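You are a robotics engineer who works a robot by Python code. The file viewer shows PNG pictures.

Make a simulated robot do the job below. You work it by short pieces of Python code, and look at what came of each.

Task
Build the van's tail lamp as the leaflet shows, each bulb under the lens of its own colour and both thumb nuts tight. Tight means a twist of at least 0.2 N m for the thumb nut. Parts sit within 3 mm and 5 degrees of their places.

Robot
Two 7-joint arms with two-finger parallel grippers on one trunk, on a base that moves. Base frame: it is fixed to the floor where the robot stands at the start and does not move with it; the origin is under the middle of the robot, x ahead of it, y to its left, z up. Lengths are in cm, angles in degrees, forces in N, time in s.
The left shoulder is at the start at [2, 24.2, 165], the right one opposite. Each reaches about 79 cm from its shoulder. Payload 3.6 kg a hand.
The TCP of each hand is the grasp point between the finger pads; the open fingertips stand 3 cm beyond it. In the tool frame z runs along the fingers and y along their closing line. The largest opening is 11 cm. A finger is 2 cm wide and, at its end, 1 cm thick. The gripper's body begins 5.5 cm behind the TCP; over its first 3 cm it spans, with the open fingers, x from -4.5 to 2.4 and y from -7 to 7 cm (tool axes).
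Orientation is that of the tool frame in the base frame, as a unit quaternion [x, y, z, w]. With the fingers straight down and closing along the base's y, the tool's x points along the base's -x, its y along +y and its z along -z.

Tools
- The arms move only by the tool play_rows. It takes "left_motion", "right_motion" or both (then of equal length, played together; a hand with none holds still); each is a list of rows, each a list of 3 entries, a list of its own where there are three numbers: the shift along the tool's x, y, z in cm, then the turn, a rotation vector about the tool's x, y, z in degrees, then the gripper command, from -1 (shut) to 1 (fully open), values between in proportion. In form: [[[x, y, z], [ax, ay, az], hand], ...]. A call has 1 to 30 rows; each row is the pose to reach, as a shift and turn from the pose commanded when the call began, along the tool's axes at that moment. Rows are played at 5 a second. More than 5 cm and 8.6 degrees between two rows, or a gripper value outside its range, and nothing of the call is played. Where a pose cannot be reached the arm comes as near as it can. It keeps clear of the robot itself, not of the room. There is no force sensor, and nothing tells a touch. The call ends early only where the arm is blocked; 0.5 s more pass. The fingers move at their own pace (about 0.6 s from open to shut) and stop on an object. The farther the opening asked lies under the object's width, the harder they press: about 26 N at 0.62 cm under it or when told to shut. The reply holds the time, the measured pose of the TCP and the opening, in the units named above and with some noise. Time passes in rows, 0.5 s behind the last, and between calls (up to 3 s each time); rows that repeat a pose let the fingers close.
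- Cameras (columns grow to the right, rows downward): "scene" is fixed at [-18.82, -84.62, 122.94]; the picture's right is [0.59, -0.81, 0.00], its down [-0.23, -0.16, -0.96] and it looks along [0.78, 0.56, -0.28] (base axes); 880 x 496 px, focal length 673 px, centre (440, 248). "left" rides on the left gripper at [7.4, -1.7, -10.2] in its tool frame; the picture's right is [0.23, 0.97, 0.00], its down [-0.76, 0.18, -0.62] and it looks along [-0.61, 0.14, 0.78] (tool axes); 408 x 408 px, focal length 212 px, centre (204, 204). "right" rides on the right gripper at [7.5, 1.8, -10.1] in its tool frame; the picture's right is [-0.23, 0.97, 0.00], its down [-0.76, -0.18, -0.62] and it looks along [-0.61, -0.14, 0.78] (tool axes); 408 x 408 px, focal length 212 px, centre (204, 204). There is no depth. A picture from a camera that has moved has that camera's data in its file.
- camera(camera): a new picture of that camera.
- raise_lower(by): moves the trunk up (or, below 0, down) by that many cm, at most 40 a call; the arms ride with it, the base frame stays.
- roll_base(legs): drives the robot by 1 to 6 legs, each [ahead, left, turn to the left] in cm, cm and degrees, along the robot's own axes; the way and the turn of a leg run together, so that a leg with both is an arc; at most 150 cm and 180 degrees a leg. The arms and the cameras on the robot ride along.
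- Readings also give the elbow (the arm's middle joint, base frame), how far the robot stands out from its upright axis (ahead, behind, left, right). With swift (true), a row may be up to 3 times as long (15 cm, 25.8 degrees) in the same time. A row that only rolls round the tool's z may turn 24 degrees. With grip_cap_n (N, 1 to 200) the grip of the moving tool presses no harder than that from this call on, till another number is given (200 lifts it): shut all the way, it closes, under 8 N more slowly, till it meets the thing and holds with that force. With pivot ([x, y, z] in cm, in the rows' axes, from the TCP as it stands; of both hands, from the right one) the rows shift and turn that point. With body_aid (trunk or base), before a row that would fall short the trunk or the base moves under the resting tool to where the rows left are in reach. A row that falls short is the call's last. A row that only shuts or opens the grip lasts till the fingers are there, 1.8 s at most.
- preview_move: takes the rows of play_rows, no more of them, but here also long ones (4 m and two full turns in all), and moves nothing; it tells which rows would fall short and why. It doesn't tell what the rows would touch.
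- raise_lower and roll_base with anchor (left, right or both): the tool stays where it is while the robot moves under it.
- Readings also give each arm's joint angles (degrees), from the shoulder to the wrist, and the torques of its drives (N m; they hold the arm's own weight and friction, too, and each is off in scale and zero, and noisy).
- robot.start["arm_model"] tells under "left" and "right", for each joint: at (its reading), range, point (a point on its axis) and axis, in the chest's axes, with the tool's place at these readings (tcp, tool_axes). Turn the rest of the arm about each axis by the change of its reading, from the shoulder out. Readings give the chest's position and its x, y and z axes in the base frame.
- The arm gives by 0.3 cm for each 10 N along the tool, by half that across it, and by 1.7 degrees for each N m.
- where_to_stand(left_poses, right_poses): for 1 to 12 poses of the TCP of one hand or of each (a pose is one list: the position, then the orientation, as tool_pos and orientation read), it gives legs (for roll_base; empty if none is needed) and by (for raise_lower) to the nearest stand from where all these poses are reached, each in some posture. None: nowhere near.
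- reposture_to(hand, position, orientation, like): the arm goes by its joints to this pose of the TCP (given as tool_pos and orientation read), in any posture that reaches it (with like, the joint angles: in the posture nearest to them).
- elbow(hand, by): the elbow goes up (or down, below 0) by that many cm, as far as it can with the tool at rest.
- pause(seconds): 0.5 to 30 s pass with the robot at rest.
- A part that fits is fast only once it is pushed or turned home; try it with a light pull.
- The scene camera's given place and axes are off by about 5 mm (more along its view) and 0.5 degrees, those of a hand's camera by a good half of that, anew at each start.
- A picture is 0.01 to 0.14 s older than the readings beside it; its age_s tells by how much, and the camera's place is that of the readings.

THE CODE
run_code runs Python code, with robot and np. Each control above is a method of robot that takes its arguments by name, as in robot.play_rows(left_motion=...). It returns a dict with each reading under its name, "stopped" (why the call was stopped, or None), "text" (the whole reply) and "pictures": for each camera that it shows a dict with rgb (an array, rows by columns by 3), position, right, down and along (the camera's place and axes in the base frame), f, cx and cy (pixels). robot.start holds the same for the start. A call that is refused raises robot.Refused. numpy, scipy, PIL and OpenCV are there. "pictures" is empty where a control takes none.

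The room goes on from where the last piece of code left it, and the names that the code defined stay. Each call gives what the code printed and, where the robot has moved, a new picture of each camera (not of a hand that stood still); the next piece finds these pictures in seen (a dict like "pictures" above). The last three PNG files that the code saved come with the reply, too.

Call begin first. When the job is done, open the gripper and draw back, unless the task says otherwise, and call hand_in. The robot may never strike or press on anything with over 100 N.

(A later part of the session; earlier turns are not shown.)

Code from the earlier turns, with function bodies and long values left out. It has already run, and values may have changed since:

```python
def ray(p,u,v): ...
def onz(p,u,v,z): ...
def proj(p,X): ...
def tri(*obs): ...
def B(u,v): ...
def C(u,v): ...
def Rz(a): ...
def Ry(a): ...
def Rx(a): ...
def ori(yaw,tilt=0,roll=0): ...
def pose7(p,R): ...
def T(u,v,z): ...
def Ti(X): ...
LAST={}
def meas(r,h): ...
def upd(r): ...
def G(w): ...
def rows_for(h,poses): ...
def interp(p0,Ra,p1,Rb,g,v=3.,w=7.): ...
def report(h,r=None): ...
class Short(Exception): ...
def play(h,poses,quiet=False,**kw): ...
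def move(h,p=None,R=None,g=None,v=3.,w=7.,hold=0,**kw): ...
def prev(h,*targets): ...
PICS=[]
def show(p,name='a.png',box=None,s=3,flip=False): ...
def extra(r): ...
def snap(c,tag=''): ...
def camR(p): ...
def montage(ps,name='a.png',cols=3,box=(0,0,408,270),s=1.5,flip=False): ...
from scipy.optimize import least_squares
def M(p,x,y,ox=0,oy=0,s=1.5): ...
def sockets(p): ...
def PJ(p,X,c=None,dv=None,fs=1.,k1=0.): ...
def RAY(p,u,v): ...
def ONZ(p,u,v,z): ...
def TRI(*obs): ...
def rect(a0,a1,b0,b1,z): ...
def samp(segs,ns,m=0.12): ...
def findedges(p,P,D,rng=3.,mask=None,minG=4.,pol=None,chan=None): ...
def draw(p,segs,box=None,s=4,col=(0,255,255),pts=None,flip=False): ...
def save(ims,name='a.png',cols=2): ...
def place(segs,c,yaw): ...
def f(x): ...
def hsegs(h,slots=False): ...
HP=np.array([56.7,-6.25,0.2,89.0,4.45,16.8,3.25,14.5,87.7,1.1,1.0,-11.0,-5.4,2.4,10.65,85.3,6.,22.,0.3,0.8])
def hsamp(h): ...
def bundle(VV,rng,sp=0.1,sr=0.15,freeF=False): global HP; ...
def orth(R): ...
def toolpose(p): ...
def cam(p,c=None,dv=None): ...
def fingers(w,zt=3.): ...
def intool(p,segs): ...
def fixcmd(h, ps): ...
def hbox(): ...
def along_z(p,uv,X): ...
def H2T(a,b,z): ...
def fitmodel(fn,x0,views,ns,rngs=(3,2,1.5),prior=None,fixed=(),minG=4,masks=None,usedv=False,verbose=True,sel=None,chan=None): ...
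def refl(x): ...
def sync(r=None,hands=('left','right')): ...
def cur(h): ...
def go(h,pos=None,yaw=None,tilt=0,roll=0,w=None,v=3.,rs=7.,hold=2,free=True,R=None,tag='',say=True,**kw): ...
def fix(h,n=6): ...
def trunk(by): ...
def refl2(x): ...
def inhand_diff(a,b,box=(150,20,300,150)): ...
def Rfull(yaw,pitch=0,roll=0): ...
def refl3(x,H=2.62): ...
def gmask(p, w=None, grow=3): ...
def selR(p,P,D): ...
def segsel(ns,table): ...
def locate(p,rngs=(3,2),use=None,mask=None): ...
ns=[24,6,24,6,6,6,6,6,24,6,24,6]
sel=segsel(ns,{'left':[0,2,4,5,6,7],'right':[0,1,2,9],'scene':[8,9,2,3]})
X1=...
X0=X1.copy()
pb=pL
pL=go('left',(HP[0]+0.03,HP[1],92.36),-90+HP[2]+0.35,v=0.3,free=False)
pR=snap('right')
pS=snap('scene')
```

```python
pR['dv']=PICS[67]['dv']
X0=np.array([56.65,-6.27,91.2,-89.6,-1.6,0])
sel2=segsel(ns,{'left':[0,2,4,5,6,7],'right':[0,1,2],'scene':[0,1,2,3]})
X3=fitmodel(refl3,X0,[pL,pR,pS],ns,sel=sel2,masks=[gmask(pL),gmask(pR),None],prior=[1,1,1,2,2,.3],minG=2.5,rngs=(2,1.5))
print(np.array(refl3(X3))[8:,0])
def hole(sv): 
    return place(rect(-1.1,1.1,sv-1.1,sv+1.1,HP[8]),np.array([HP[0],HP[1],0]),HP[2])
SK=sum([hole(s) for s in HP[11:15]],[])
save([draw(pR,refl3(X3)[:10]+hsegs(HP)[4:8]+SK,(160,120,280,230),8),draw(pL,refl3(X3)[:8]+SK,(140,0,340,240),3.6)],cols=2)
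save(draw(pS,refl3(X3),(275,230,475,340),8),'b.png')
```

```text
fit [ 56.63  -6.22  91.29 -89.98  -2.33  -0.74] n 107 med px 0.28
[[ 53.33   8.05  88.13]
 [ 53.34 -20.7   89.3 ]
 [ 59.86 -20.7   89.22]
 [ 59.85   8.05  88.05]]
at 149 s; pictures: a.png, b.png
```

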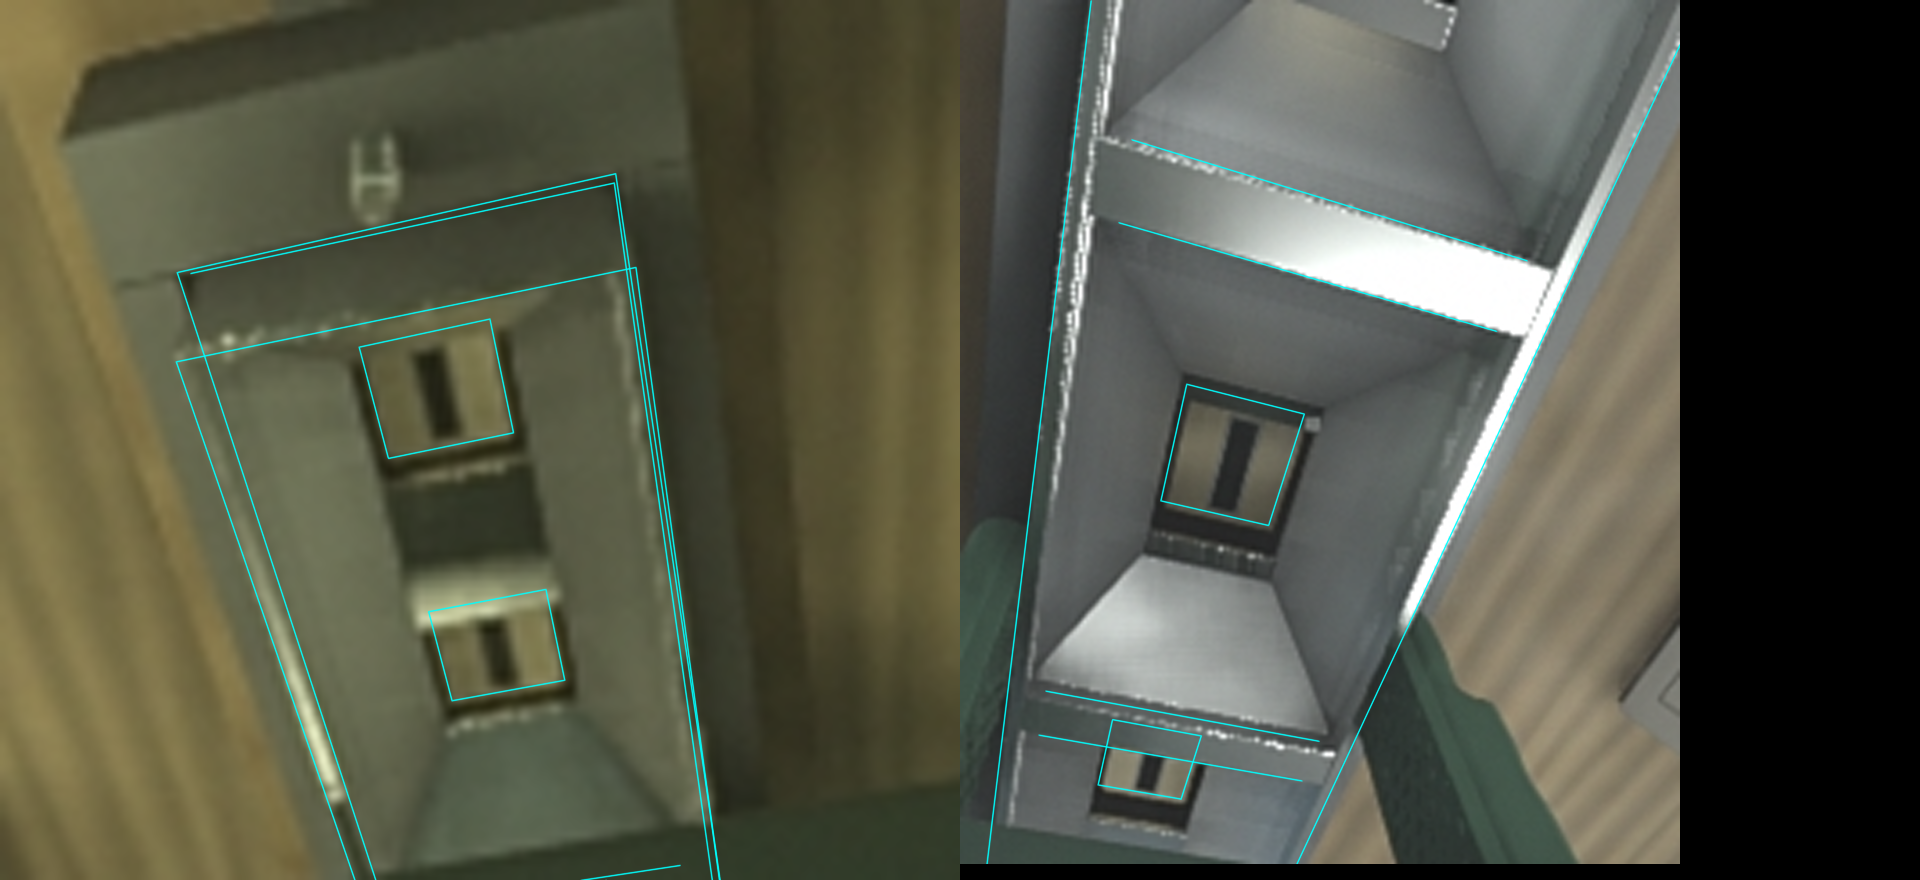

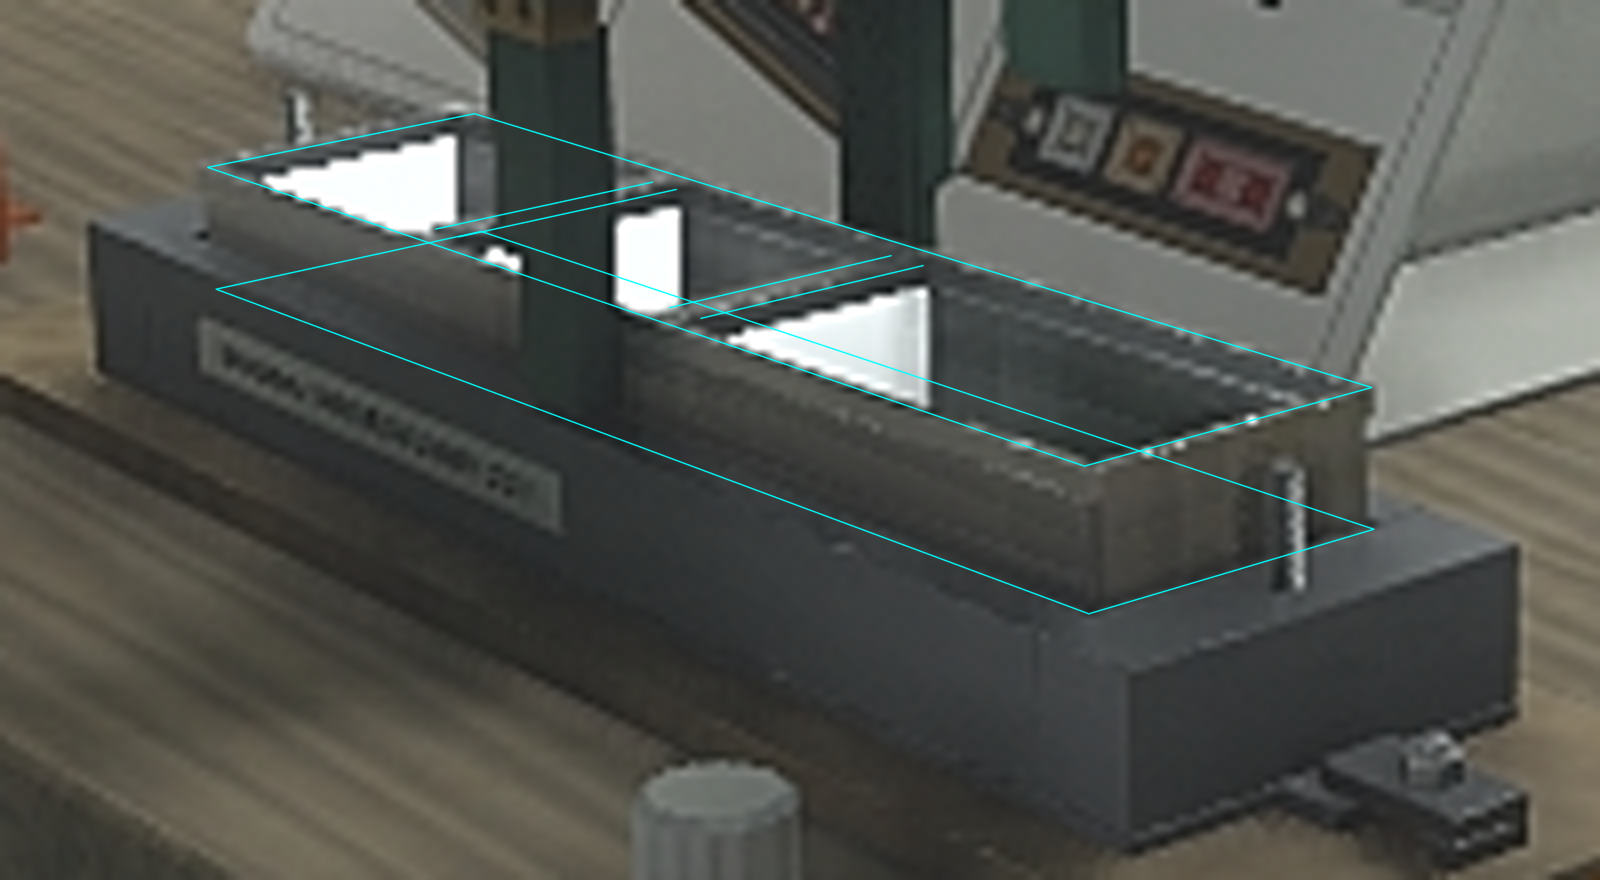

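```python
def obj_in_tool(p,c,R):
    t,Rt=toolpose(p);t=t+p.get('dv',np.zeros(6))[:3];return Rt.T@(np.array(c)-t),Rt.T@R
def tool_for(oit,c,R):
    Rt=R@oit[1].T;return np.array(c)-Rt@oit[0],Rt
pc,Rc=cur('left')
p=go('left',pc+[0,0,0.4],free=False,v=.3)
p=go('left',pc+[0,0.13,0.4],free=False,hold=3)
pL=p;pR=snap('right');pS=snap('scene');pR['dv']=PICS[67]['dv']
X0=X3+[0,.15,.2,0,0,0.7]
X4=fitmodel(refl3,X0,[pL,pR,pS],ns,sel=sel2,masks=[gmask(pL),gmask(pR),None],prior=[1,1,1,2,2,.2],minG=2.5,rngs=(2,1.5))
print(np.array(refl3(X4))[8:,0])
save([draw(pR,[],(160,120,280,230),8),draw(pS,[],(275,230,475,340),8)],cols=1)
```

```text
left 76 at [56.66 -6.24 92.78] err [ 0.03 -0.04  0.02 -0.07 -0.09 -0.16] w 6.45 q [64.0, 10.5, -74.2, 86.7, 98.8, -118.9, 20.9]
left 77 at [56.64 -6.14 92.69] err [ 0.01 -0.08 -0.07  0.   -0.04 -0.1 ] w 6.45 q [63.9, 10.7, -74.2, 86.9, 98.7, -118.8, 20.9]
fit [ 56.59  -6.08  91.52 -89.47  -2.01  -0.47] n 109 med px 0.37
[[ 53.18   8.18  88.42]
 [ 53.45 -20.57  89.43]
 [ 59.96 -20.52  89.38]
 [ 59.69   8.24  88.37]]
at 151 s; pictures: scene, a.png
```

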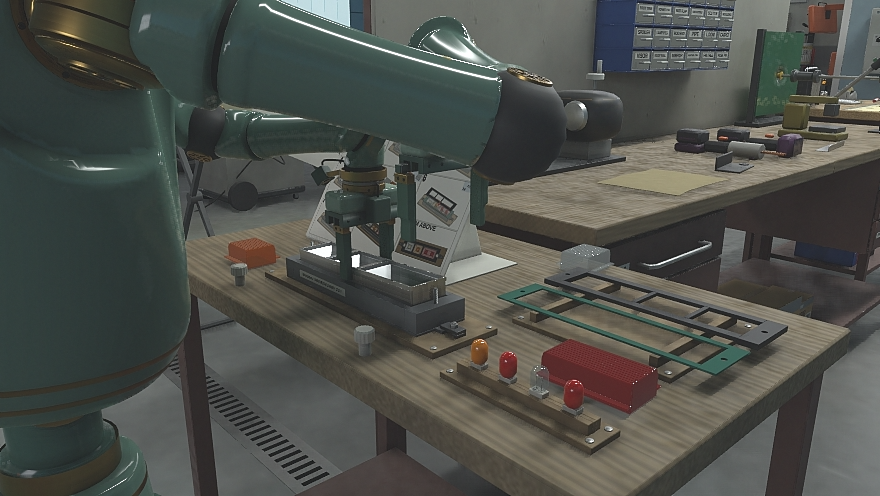

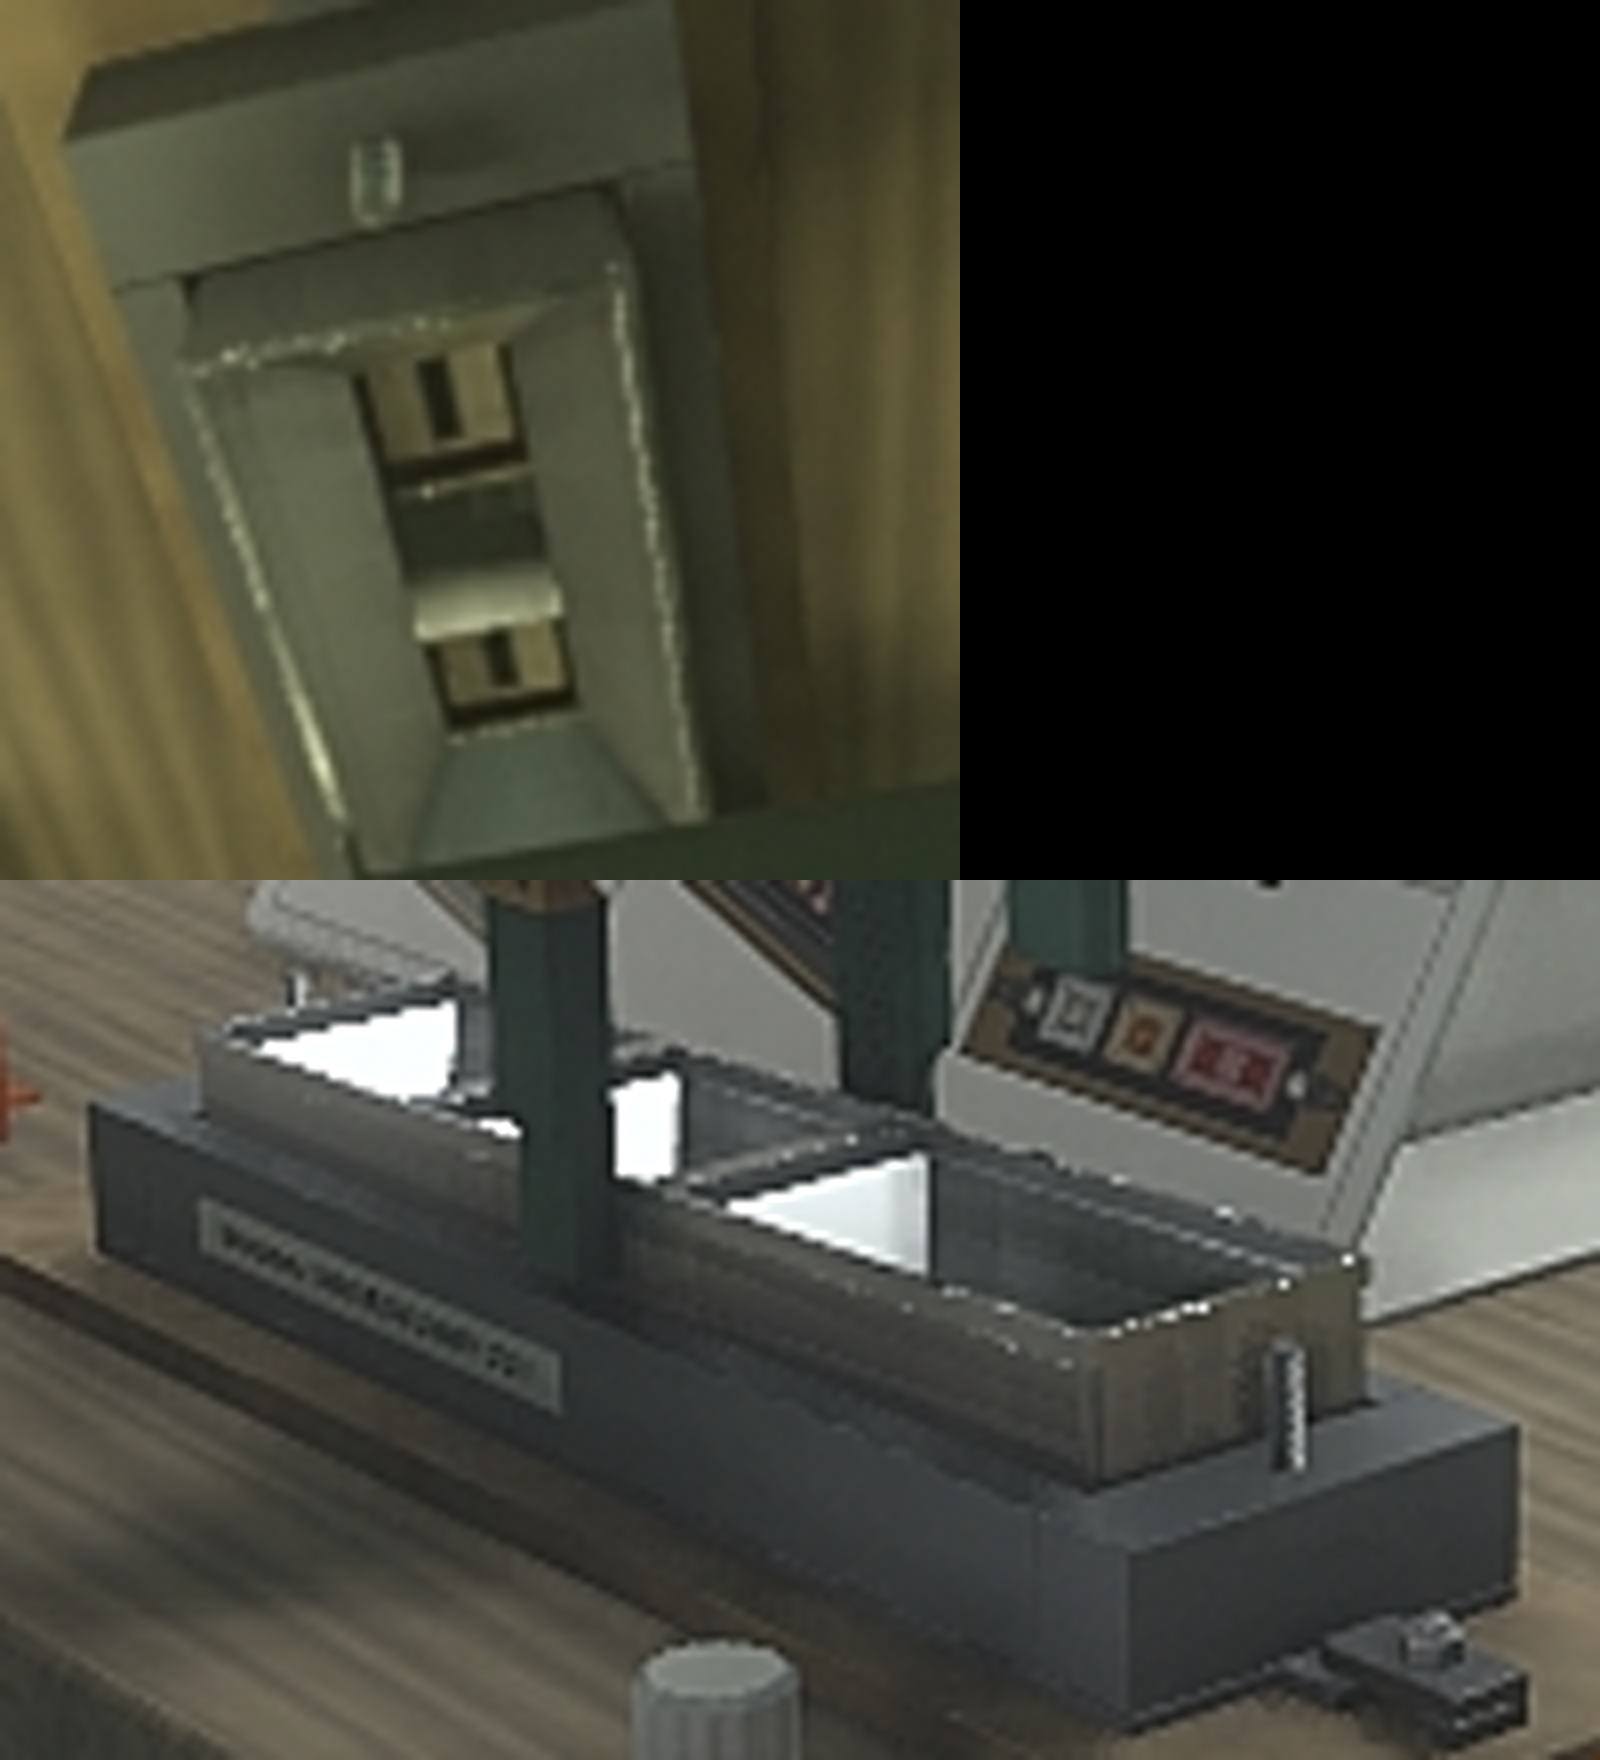

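```python
def rot_about(h,piv,Rw,shift=(0,0,0),**kw):
    pc,Rc=cur(h);piv=np.array(piv,float)
    return go(h,piv+Rw@(pc-piv)+np.array(shift),R=Rw@Rc,**kw)
pb=pL
pL=rot_about('left',(56.6,-6.18,88.9),Rx(2.0),(0,0.02,-0.15),rs=0.4,free=False)
print(inhand_diff(pb,pL))
pR=snap('right');pS=snap('scene');pR['dv']=PICS[67]['dv']
X0=X4+[0,-.08,-.15,0,2.0,0.4]
X5=fitmodel(refl3,X0,[pL,pR,pS],ns,sel=sel2,masks=[gmask(pL),gmask(pR),None],prior=[1,1,1,2,2,.2],minG=2.5,rngs=(2,1.5))
print(np.array(refl3(X5))[8:,0])
save([draw(pR,[],(160,120,280,230),8),draw(pS,[],(275,230,475,340),8)],cols=1)
```

```text
left 80 at [56.66 -6.14 92.71] err [ 0.04  0.04  0.1  -0.05 -0.2  -0.23] w 6.45 q [64.8, 9.6, -75.4, 85.8, 99.4, -120.2, 22.2]
((-0.04192658988165476, 0.4864586457175619), 0.9687349957124687)
fit [ 56.62  -6.08  91.45 -89.59   0.16  -0.38] n 101 med px 0.36
[[ 53.25   8.29  88.89]
 [ 53.45 -20.48  88.81]
 [ 59.97 -20.43  88.76]
 [ 59.76   8.34  88.84]]
at 152 s; pictures: scene, a.png
```

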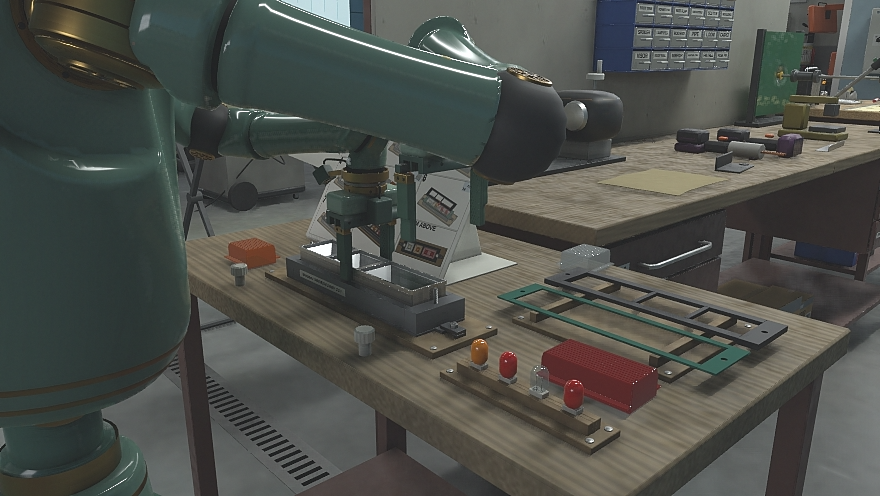

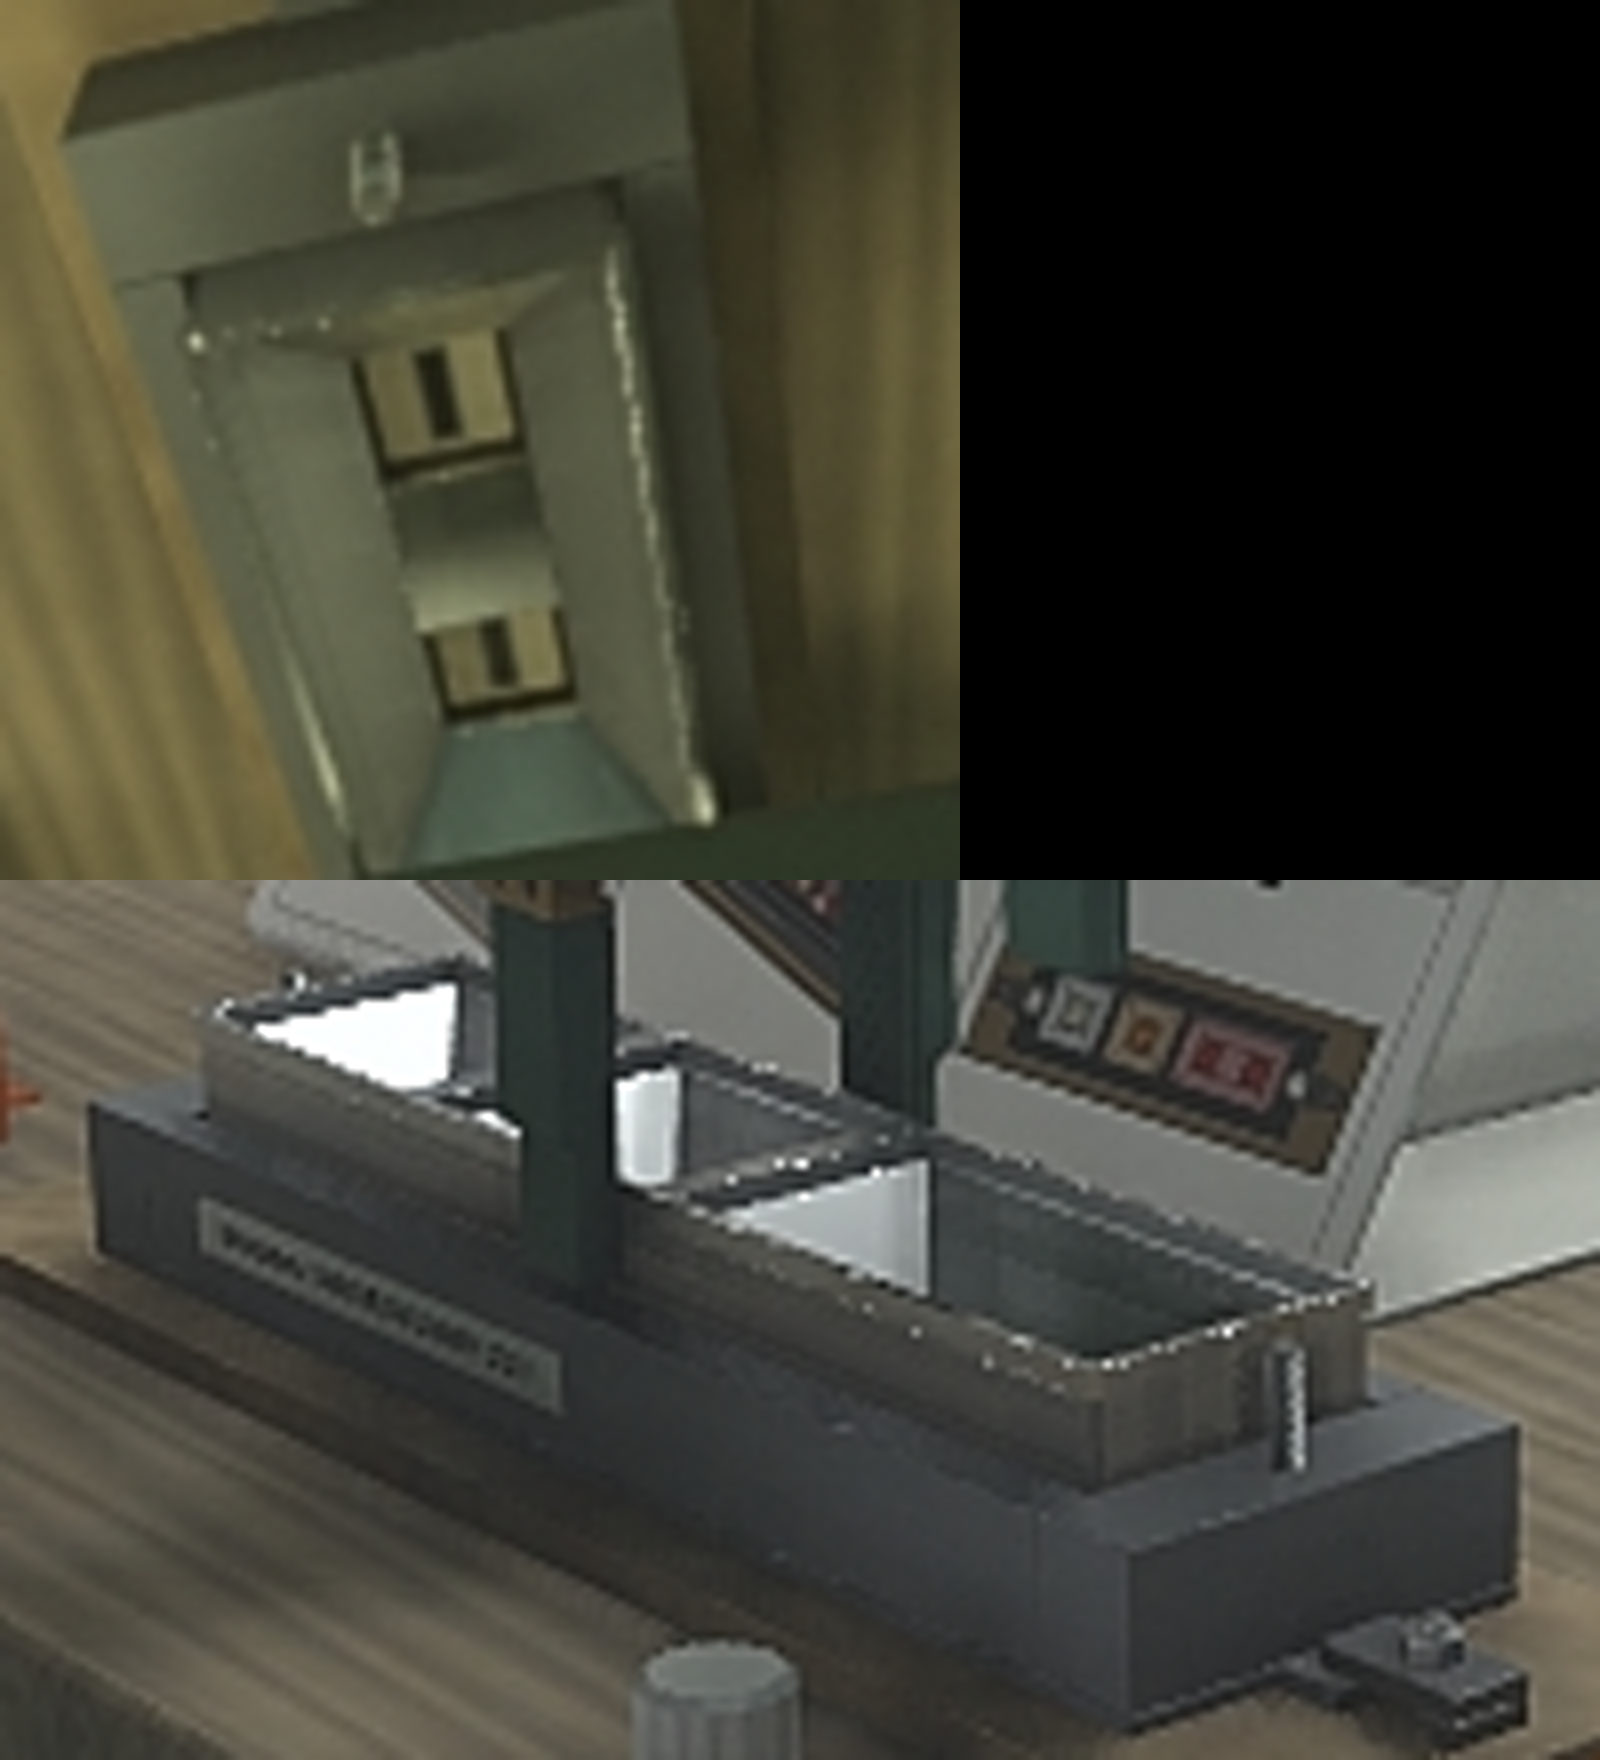

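```python
pc,Rc=cur('left')
pL=go('left',pc+[0,-0.04,-0.32],v=.15,free=False)
pL=go('left',w=7.2,hold=4,free=False)
pL=go('left',pc+[0,0,7],v=2)
pR=snap('right');pS=snap('scene');pR['dv']=PICS[67]['dv']
save([draw(pR,[],(160,120,280,230),8),draw(pS,[],(275,230,475,340),8)],cols=1)
```

```text
left 83 at [56.64 -6.21 92.4 ] err [ 0.01  0.01  0.11 -0.12 -0.08 -0.27] w 6.45 q [64.5, 9.5, -75.4, 85.4, 99.1, -119.9, 21.6]
left 84 at [56.69 -6.29 92.34] err [ 0.06 -0.07  0.05 -0.2  -0.02 -0.29] w 7.21 q [64.5, 9.5, -75.3, 85.3, 99.1, -119.8, 21.5]
left 85 at [56.62 -6.14 99.68] err [-0.    0.04  0.07 -0.16 -0.02 -0.29] w 7.24 q [74.5, 10.9, -76.5, 90.5, 113.1, -125.6, 30.2]
at 156 s; pictures: scene, left, a.png
```

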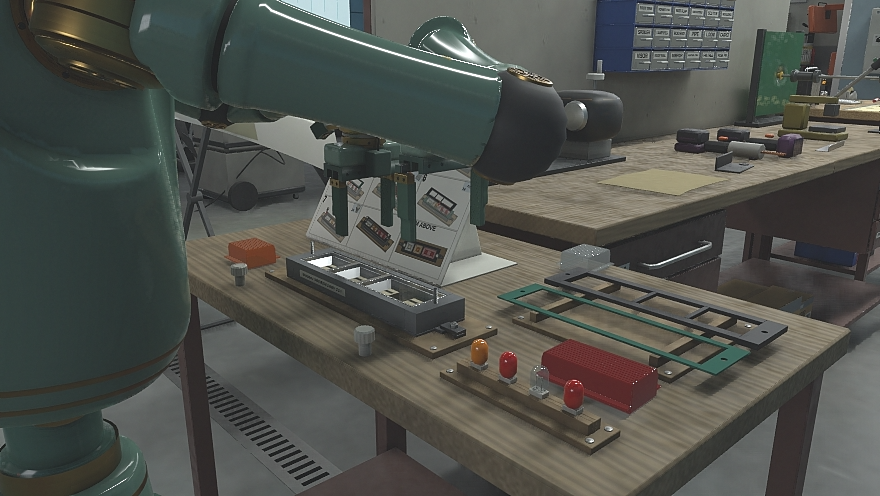

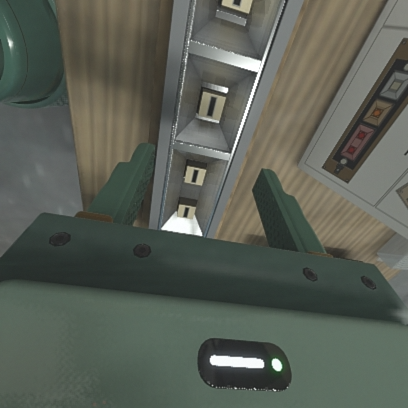

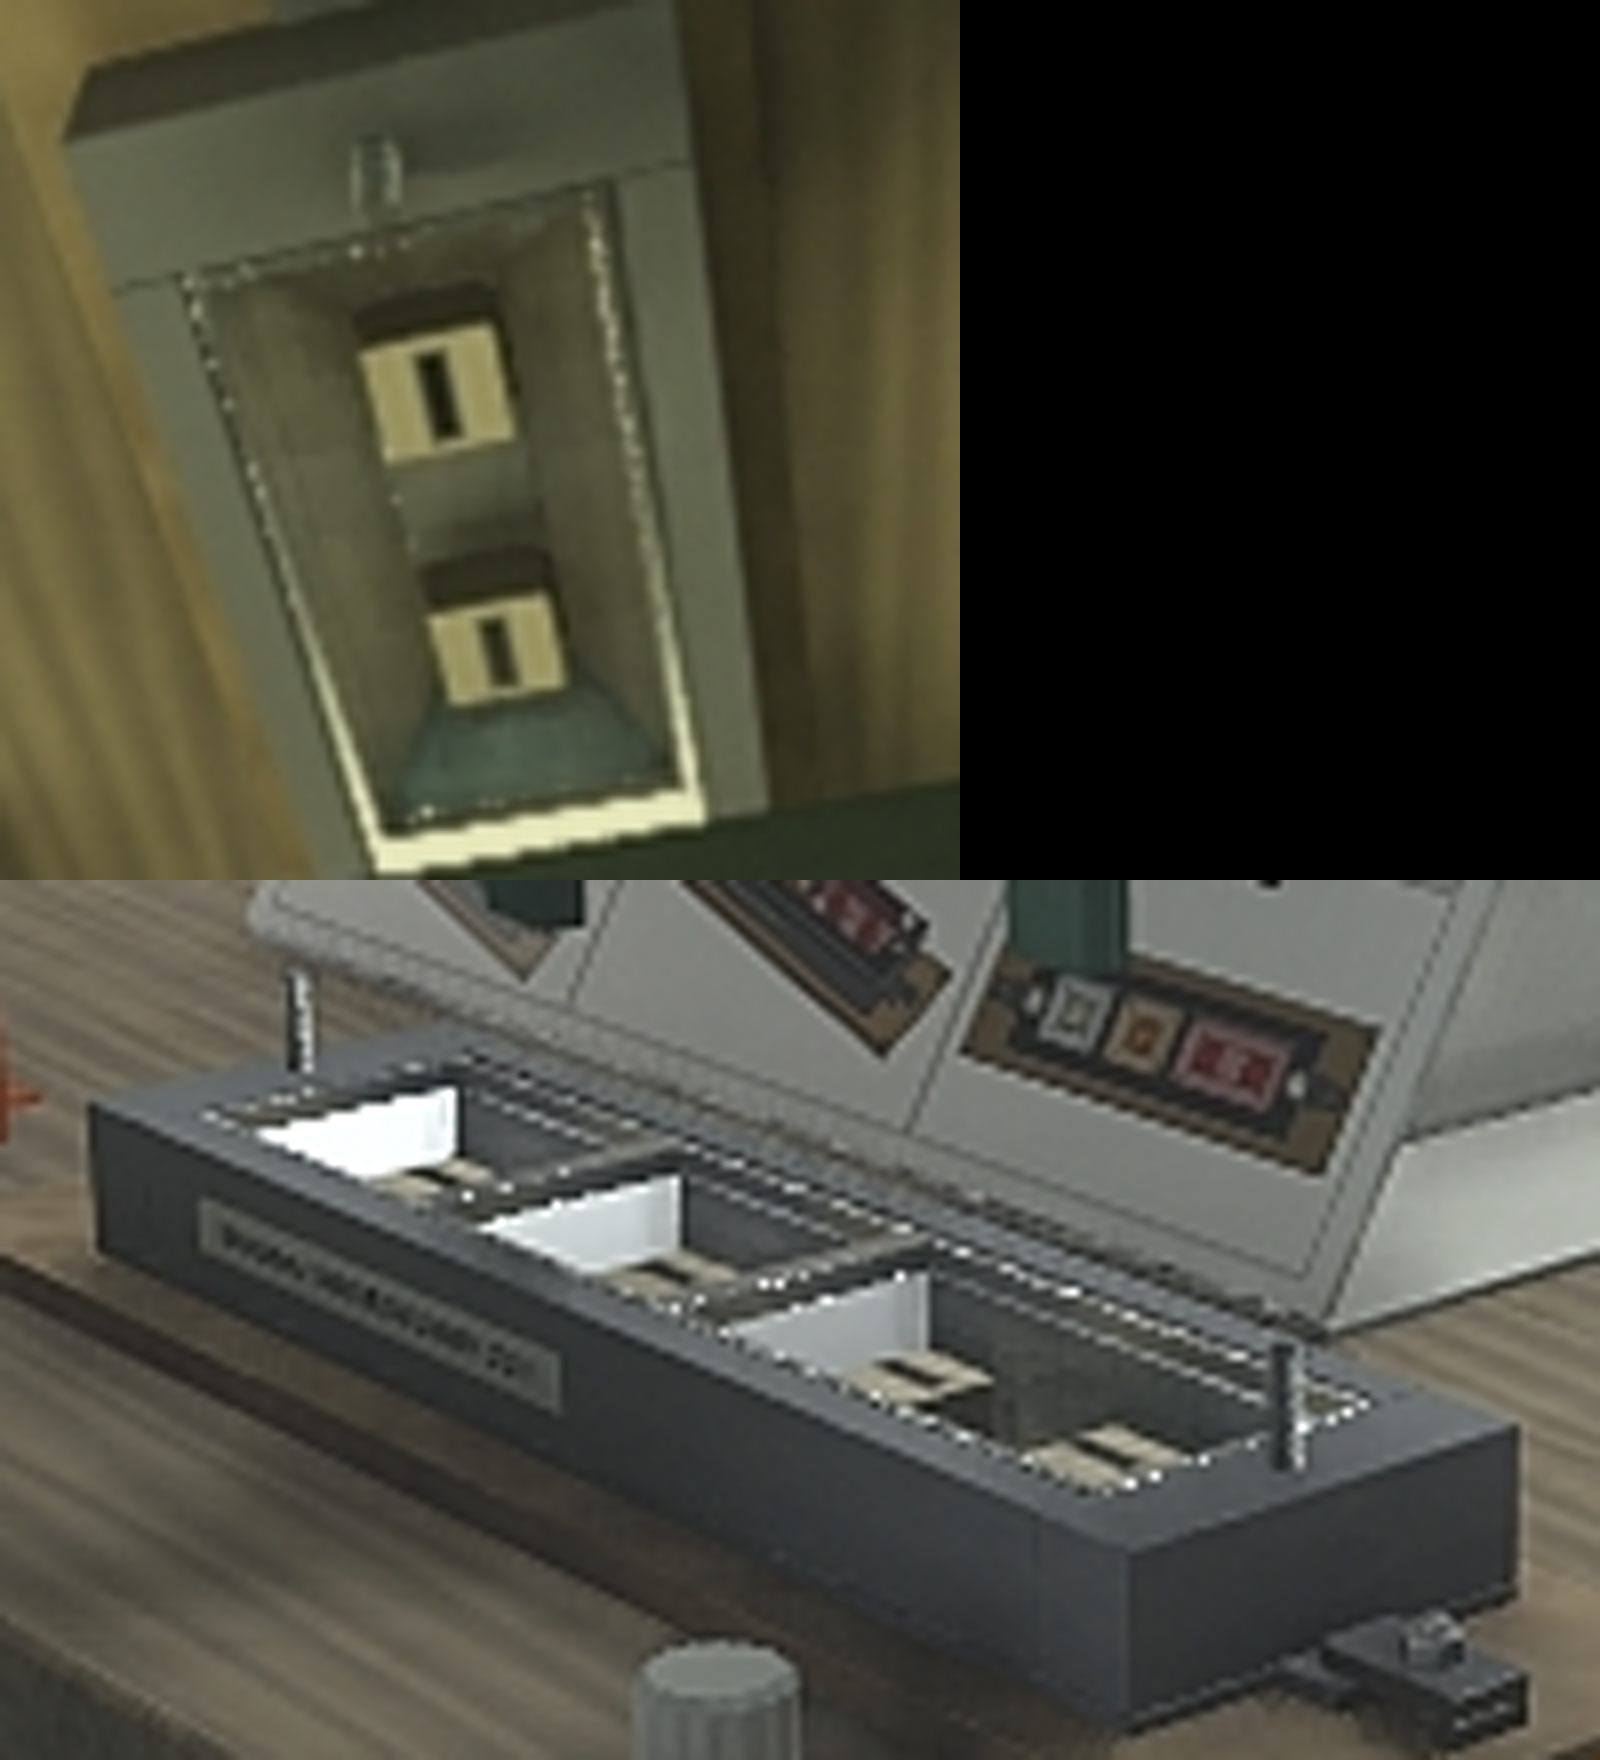

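```python
go('right',(52,-42,103),0)
fix('left',3)
dv_=H2T(0,-1.8,0)
p=go('left',(dv_[0],dv_[1],94),-90+HP[2],w=0,hold=4,grip_cap_n=20)
for z in(92.8,92.55,92.4,92.25,92.1,91.95,91.8):
    p=go('left',(dv_[0],dv_[1],z),v=.4,free=False,say=False)
    print(z,toolpose(p)[0],p['err'],LAST['left_joint torques'])
pS=snap('scene')
p=go('left',(dv_[0],dv_[1],99),v=2)
pS2=snap('scene')
save([draw(pS,[],(275,230,475,340),8),draw(pS2,[],(275,230,475,340),8)],cols=1)
```

```text
right 88 at [ 51.9  -42.13 102.88] err [-0.1  -0.13 -0.12  0.08  0.08 -0.05] w 10.99 q [72.1, 71.6, -70.1, 116.6, 118.8, -111.1, 79.8]
fix left [-0.01  0.    0.06 -0.05 -0.05 -0.26]
left 89 at [56.59 -8.1  94.05] err [-0.02 -0.11  0.05 -0.18  0.1   0.11] w 1.61 q [65.6, 7.6, -74.2, 85.0, 100.5, -120.2, 22.8]
92.8 [56.62 -7.95 92.72] [ 0.02  0.04 -0.08 -0.03  0.2   0.08] [13.86, -3.36, 6.14, 3.09, 0.0, -0.16, 0.04]
92.55 [56.63 -8.   92.53] [ 0.03 -0.   -0.02 -0.03  0.13  0.06] [12.99, -3.05, 6.11, 3.1, -0.02, -0.14, 0.0]
92.4 [56.6  -7.98 92.34] [-0.01  0.01 -0.06 -0.03  0.03  0.07] [13.28, -3.7, 5.75, 2.58, 0.0, -0.16, -0.04]
92.25 [56.58 -7.98 92.34] [-0.02  0.02  0.09 -0.08 -0.06  0.05] [12.51, -2.41, 4.98, 2.73, 0.09, -0.2, -0.05]
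92.1 [56.58 -7.98 92.34] [-0.02  0.02  0.24 -0.1  -0.1   0.05] [10.8, -2.47, 3.67, 1.98, 0.13, -0.23, 0.05]
91.95 [56.58 -7.98 92.35] [-0.02  0.02  0.4  -0.09 -0.1   0.04] [10.18, -2.21, 3.43, 1.49, 0.03, -0.15, -0.03]
91.8 [56.58 -7.98 92.35] [-0.02  0.02  0.55 -0.09 -0.12  0.04] [8.88, -2.24, 3.0, 1.29, -0.04, 0.01, -0.03]
left 98 at [56.62 -7.99 98.9 ] err [ 0.02  0.01 -0.1  -0.03  0.1   0.19] w 0.01 q [71.8, 8.2, -74.0, 88.2, 110.1, -125.4, 29.1]
at 168 s; pictures: scene, right, left, a.png
```

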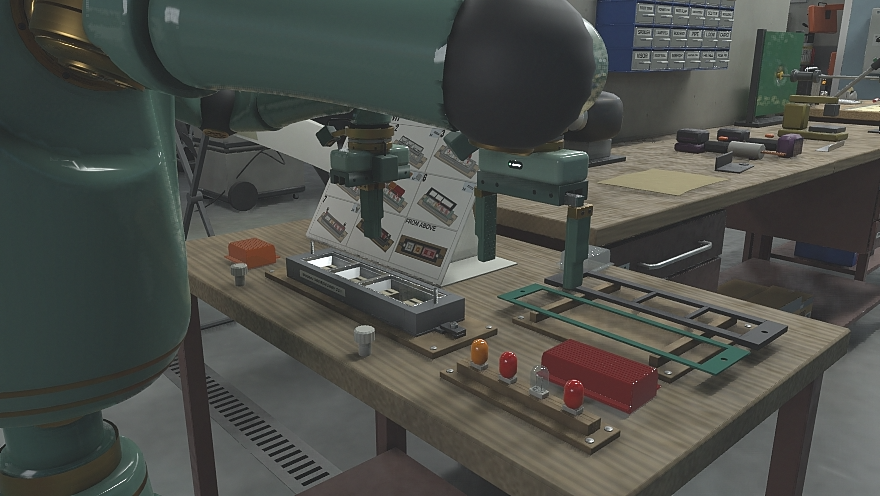

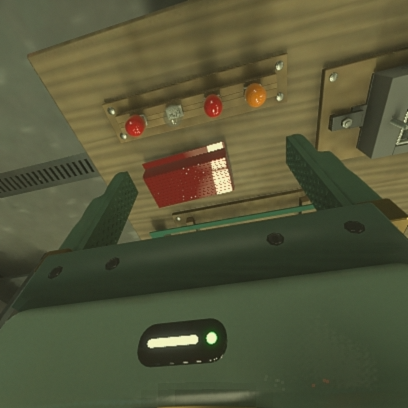

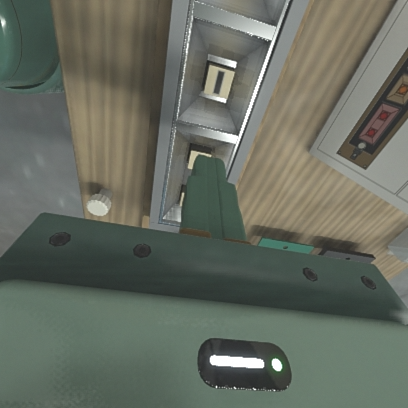

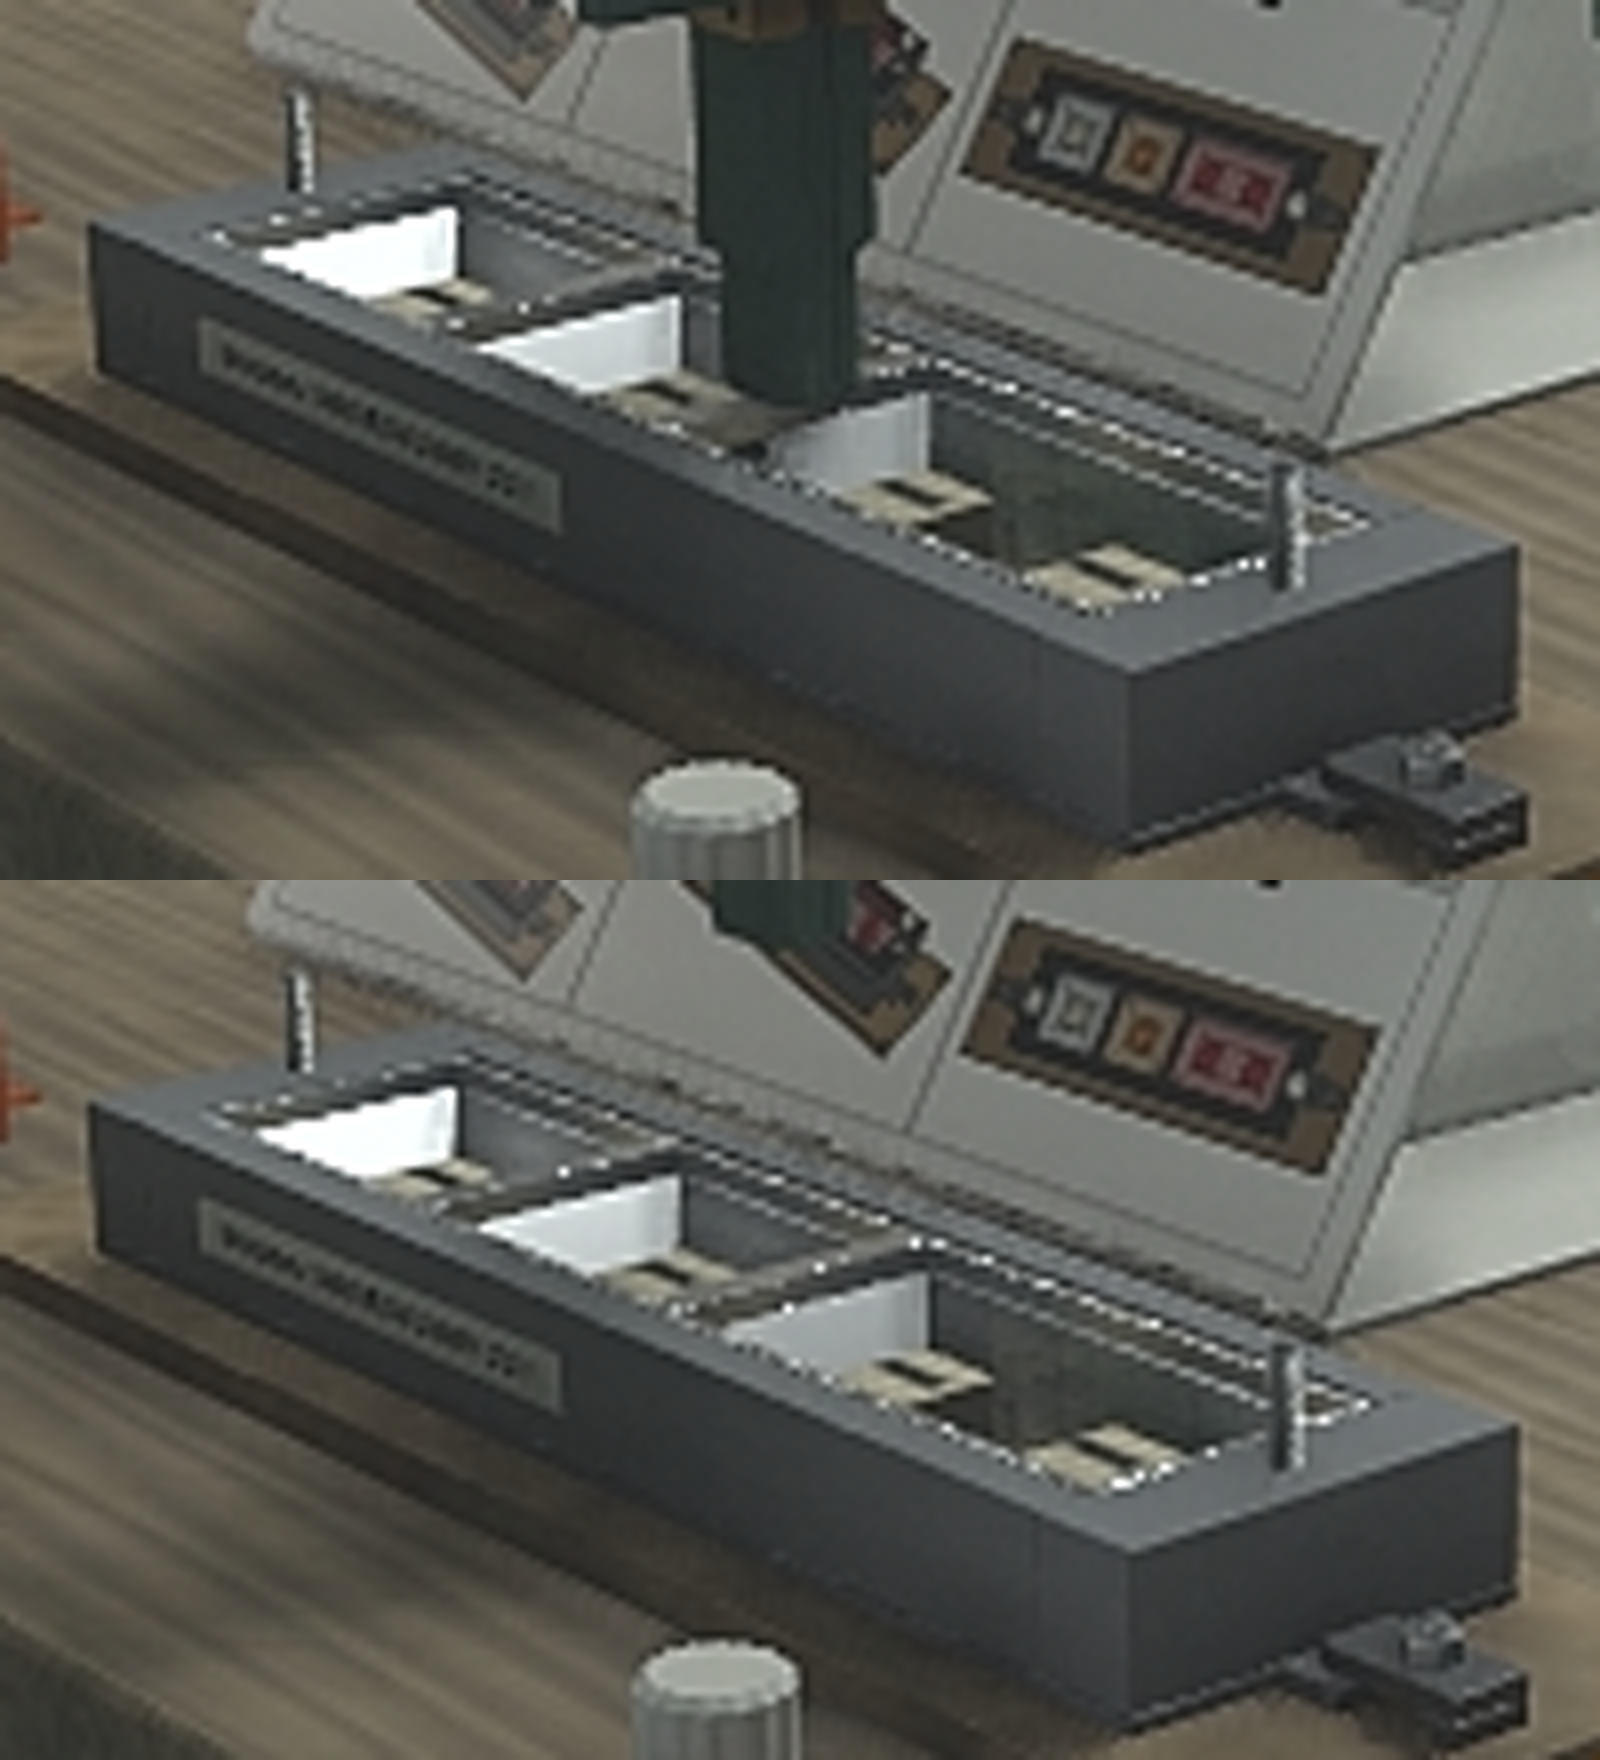

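```python
go('left',(52,18,103),-30,w=11)
BV=[]
for (u,v,z,yaw,tilt) in [(52,-43,98,13,0),(48,-43,97,13,-25),(49.5,-42,98,75,0),(49.5,-44,98,-50,0),(54,-43,100,13,12)]:
    BV.append(go('right',(u,v,z),yaw,tilt,tag='bulbs'))
fix('right',5)
montage(BV,'a.png',2,s=2.4)
```

```text
left 100 at [ 52.07  17.89 103.02] err [ 0.07 -0.11  0.02  0.18 -0.1   0.24] w 11.02 q [76.3, 57.3, -74.2, 120.9, 120.0, -116.7, 71.0]
right 101 at [ 51.78 -43.1   98.02] err [-0.22 -0.1   0.02  0.45  0.02 -0.07] w 10.99 q [64.0, 71.7, -69.6, 114.1, 109.8, -102.5, 60.1]
right 102 at [ 47.88 -42.98  96.85] err [-0.12  0.02 -0.15  0.05 -0.11 -0.09] w 10.99 q [49.4, 90.8, -70.9, 134.0, 69.2, -59.3, 58.4]
right 103 at [ 49.43 -42.01  97.84] err [-0.07 -0.01 -0.16  0.3   0.2  -0.08] w 10.99 q [59.6, 73.5, -66.4, 120.0, 108.7, -103.1, 2.1]
right 104 at [ 49.46 -44.    97.83] err [-0.04 -0.   -0.17  0.11  0.08  0.02] w 10.99 q [63.0, 76.5, -70.6, 118.6, 108.5, -99.6, 122.2]
right 105 at [ 53.94 -43.05  99.98] err [-0.06 -0.05 -0.02 -0.    0.23 -0.09] w 10.99 q [70.0, 61.8, -69.8, 101.3, 127.7, -126.0, 69.4]
fix right [-0.1  -0.03 -0.1   0.18  0.08 -0.06]
at 183 s; pictures: scene, right, left, a.png
```

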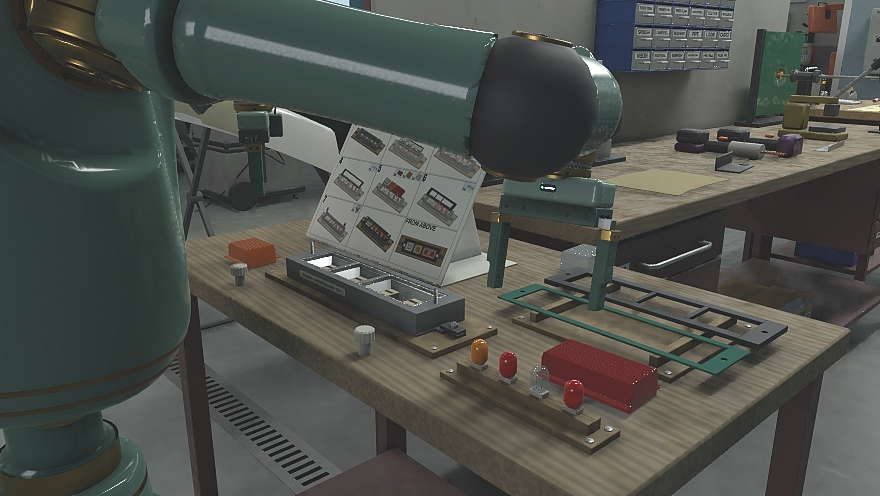

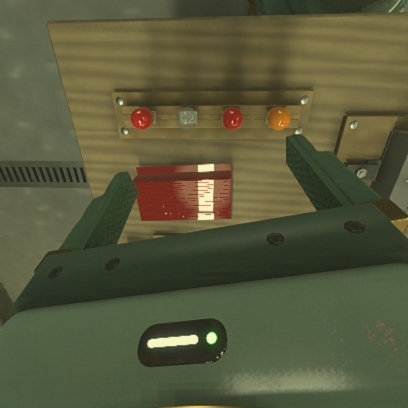

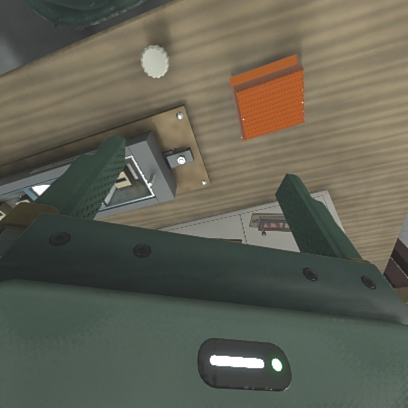

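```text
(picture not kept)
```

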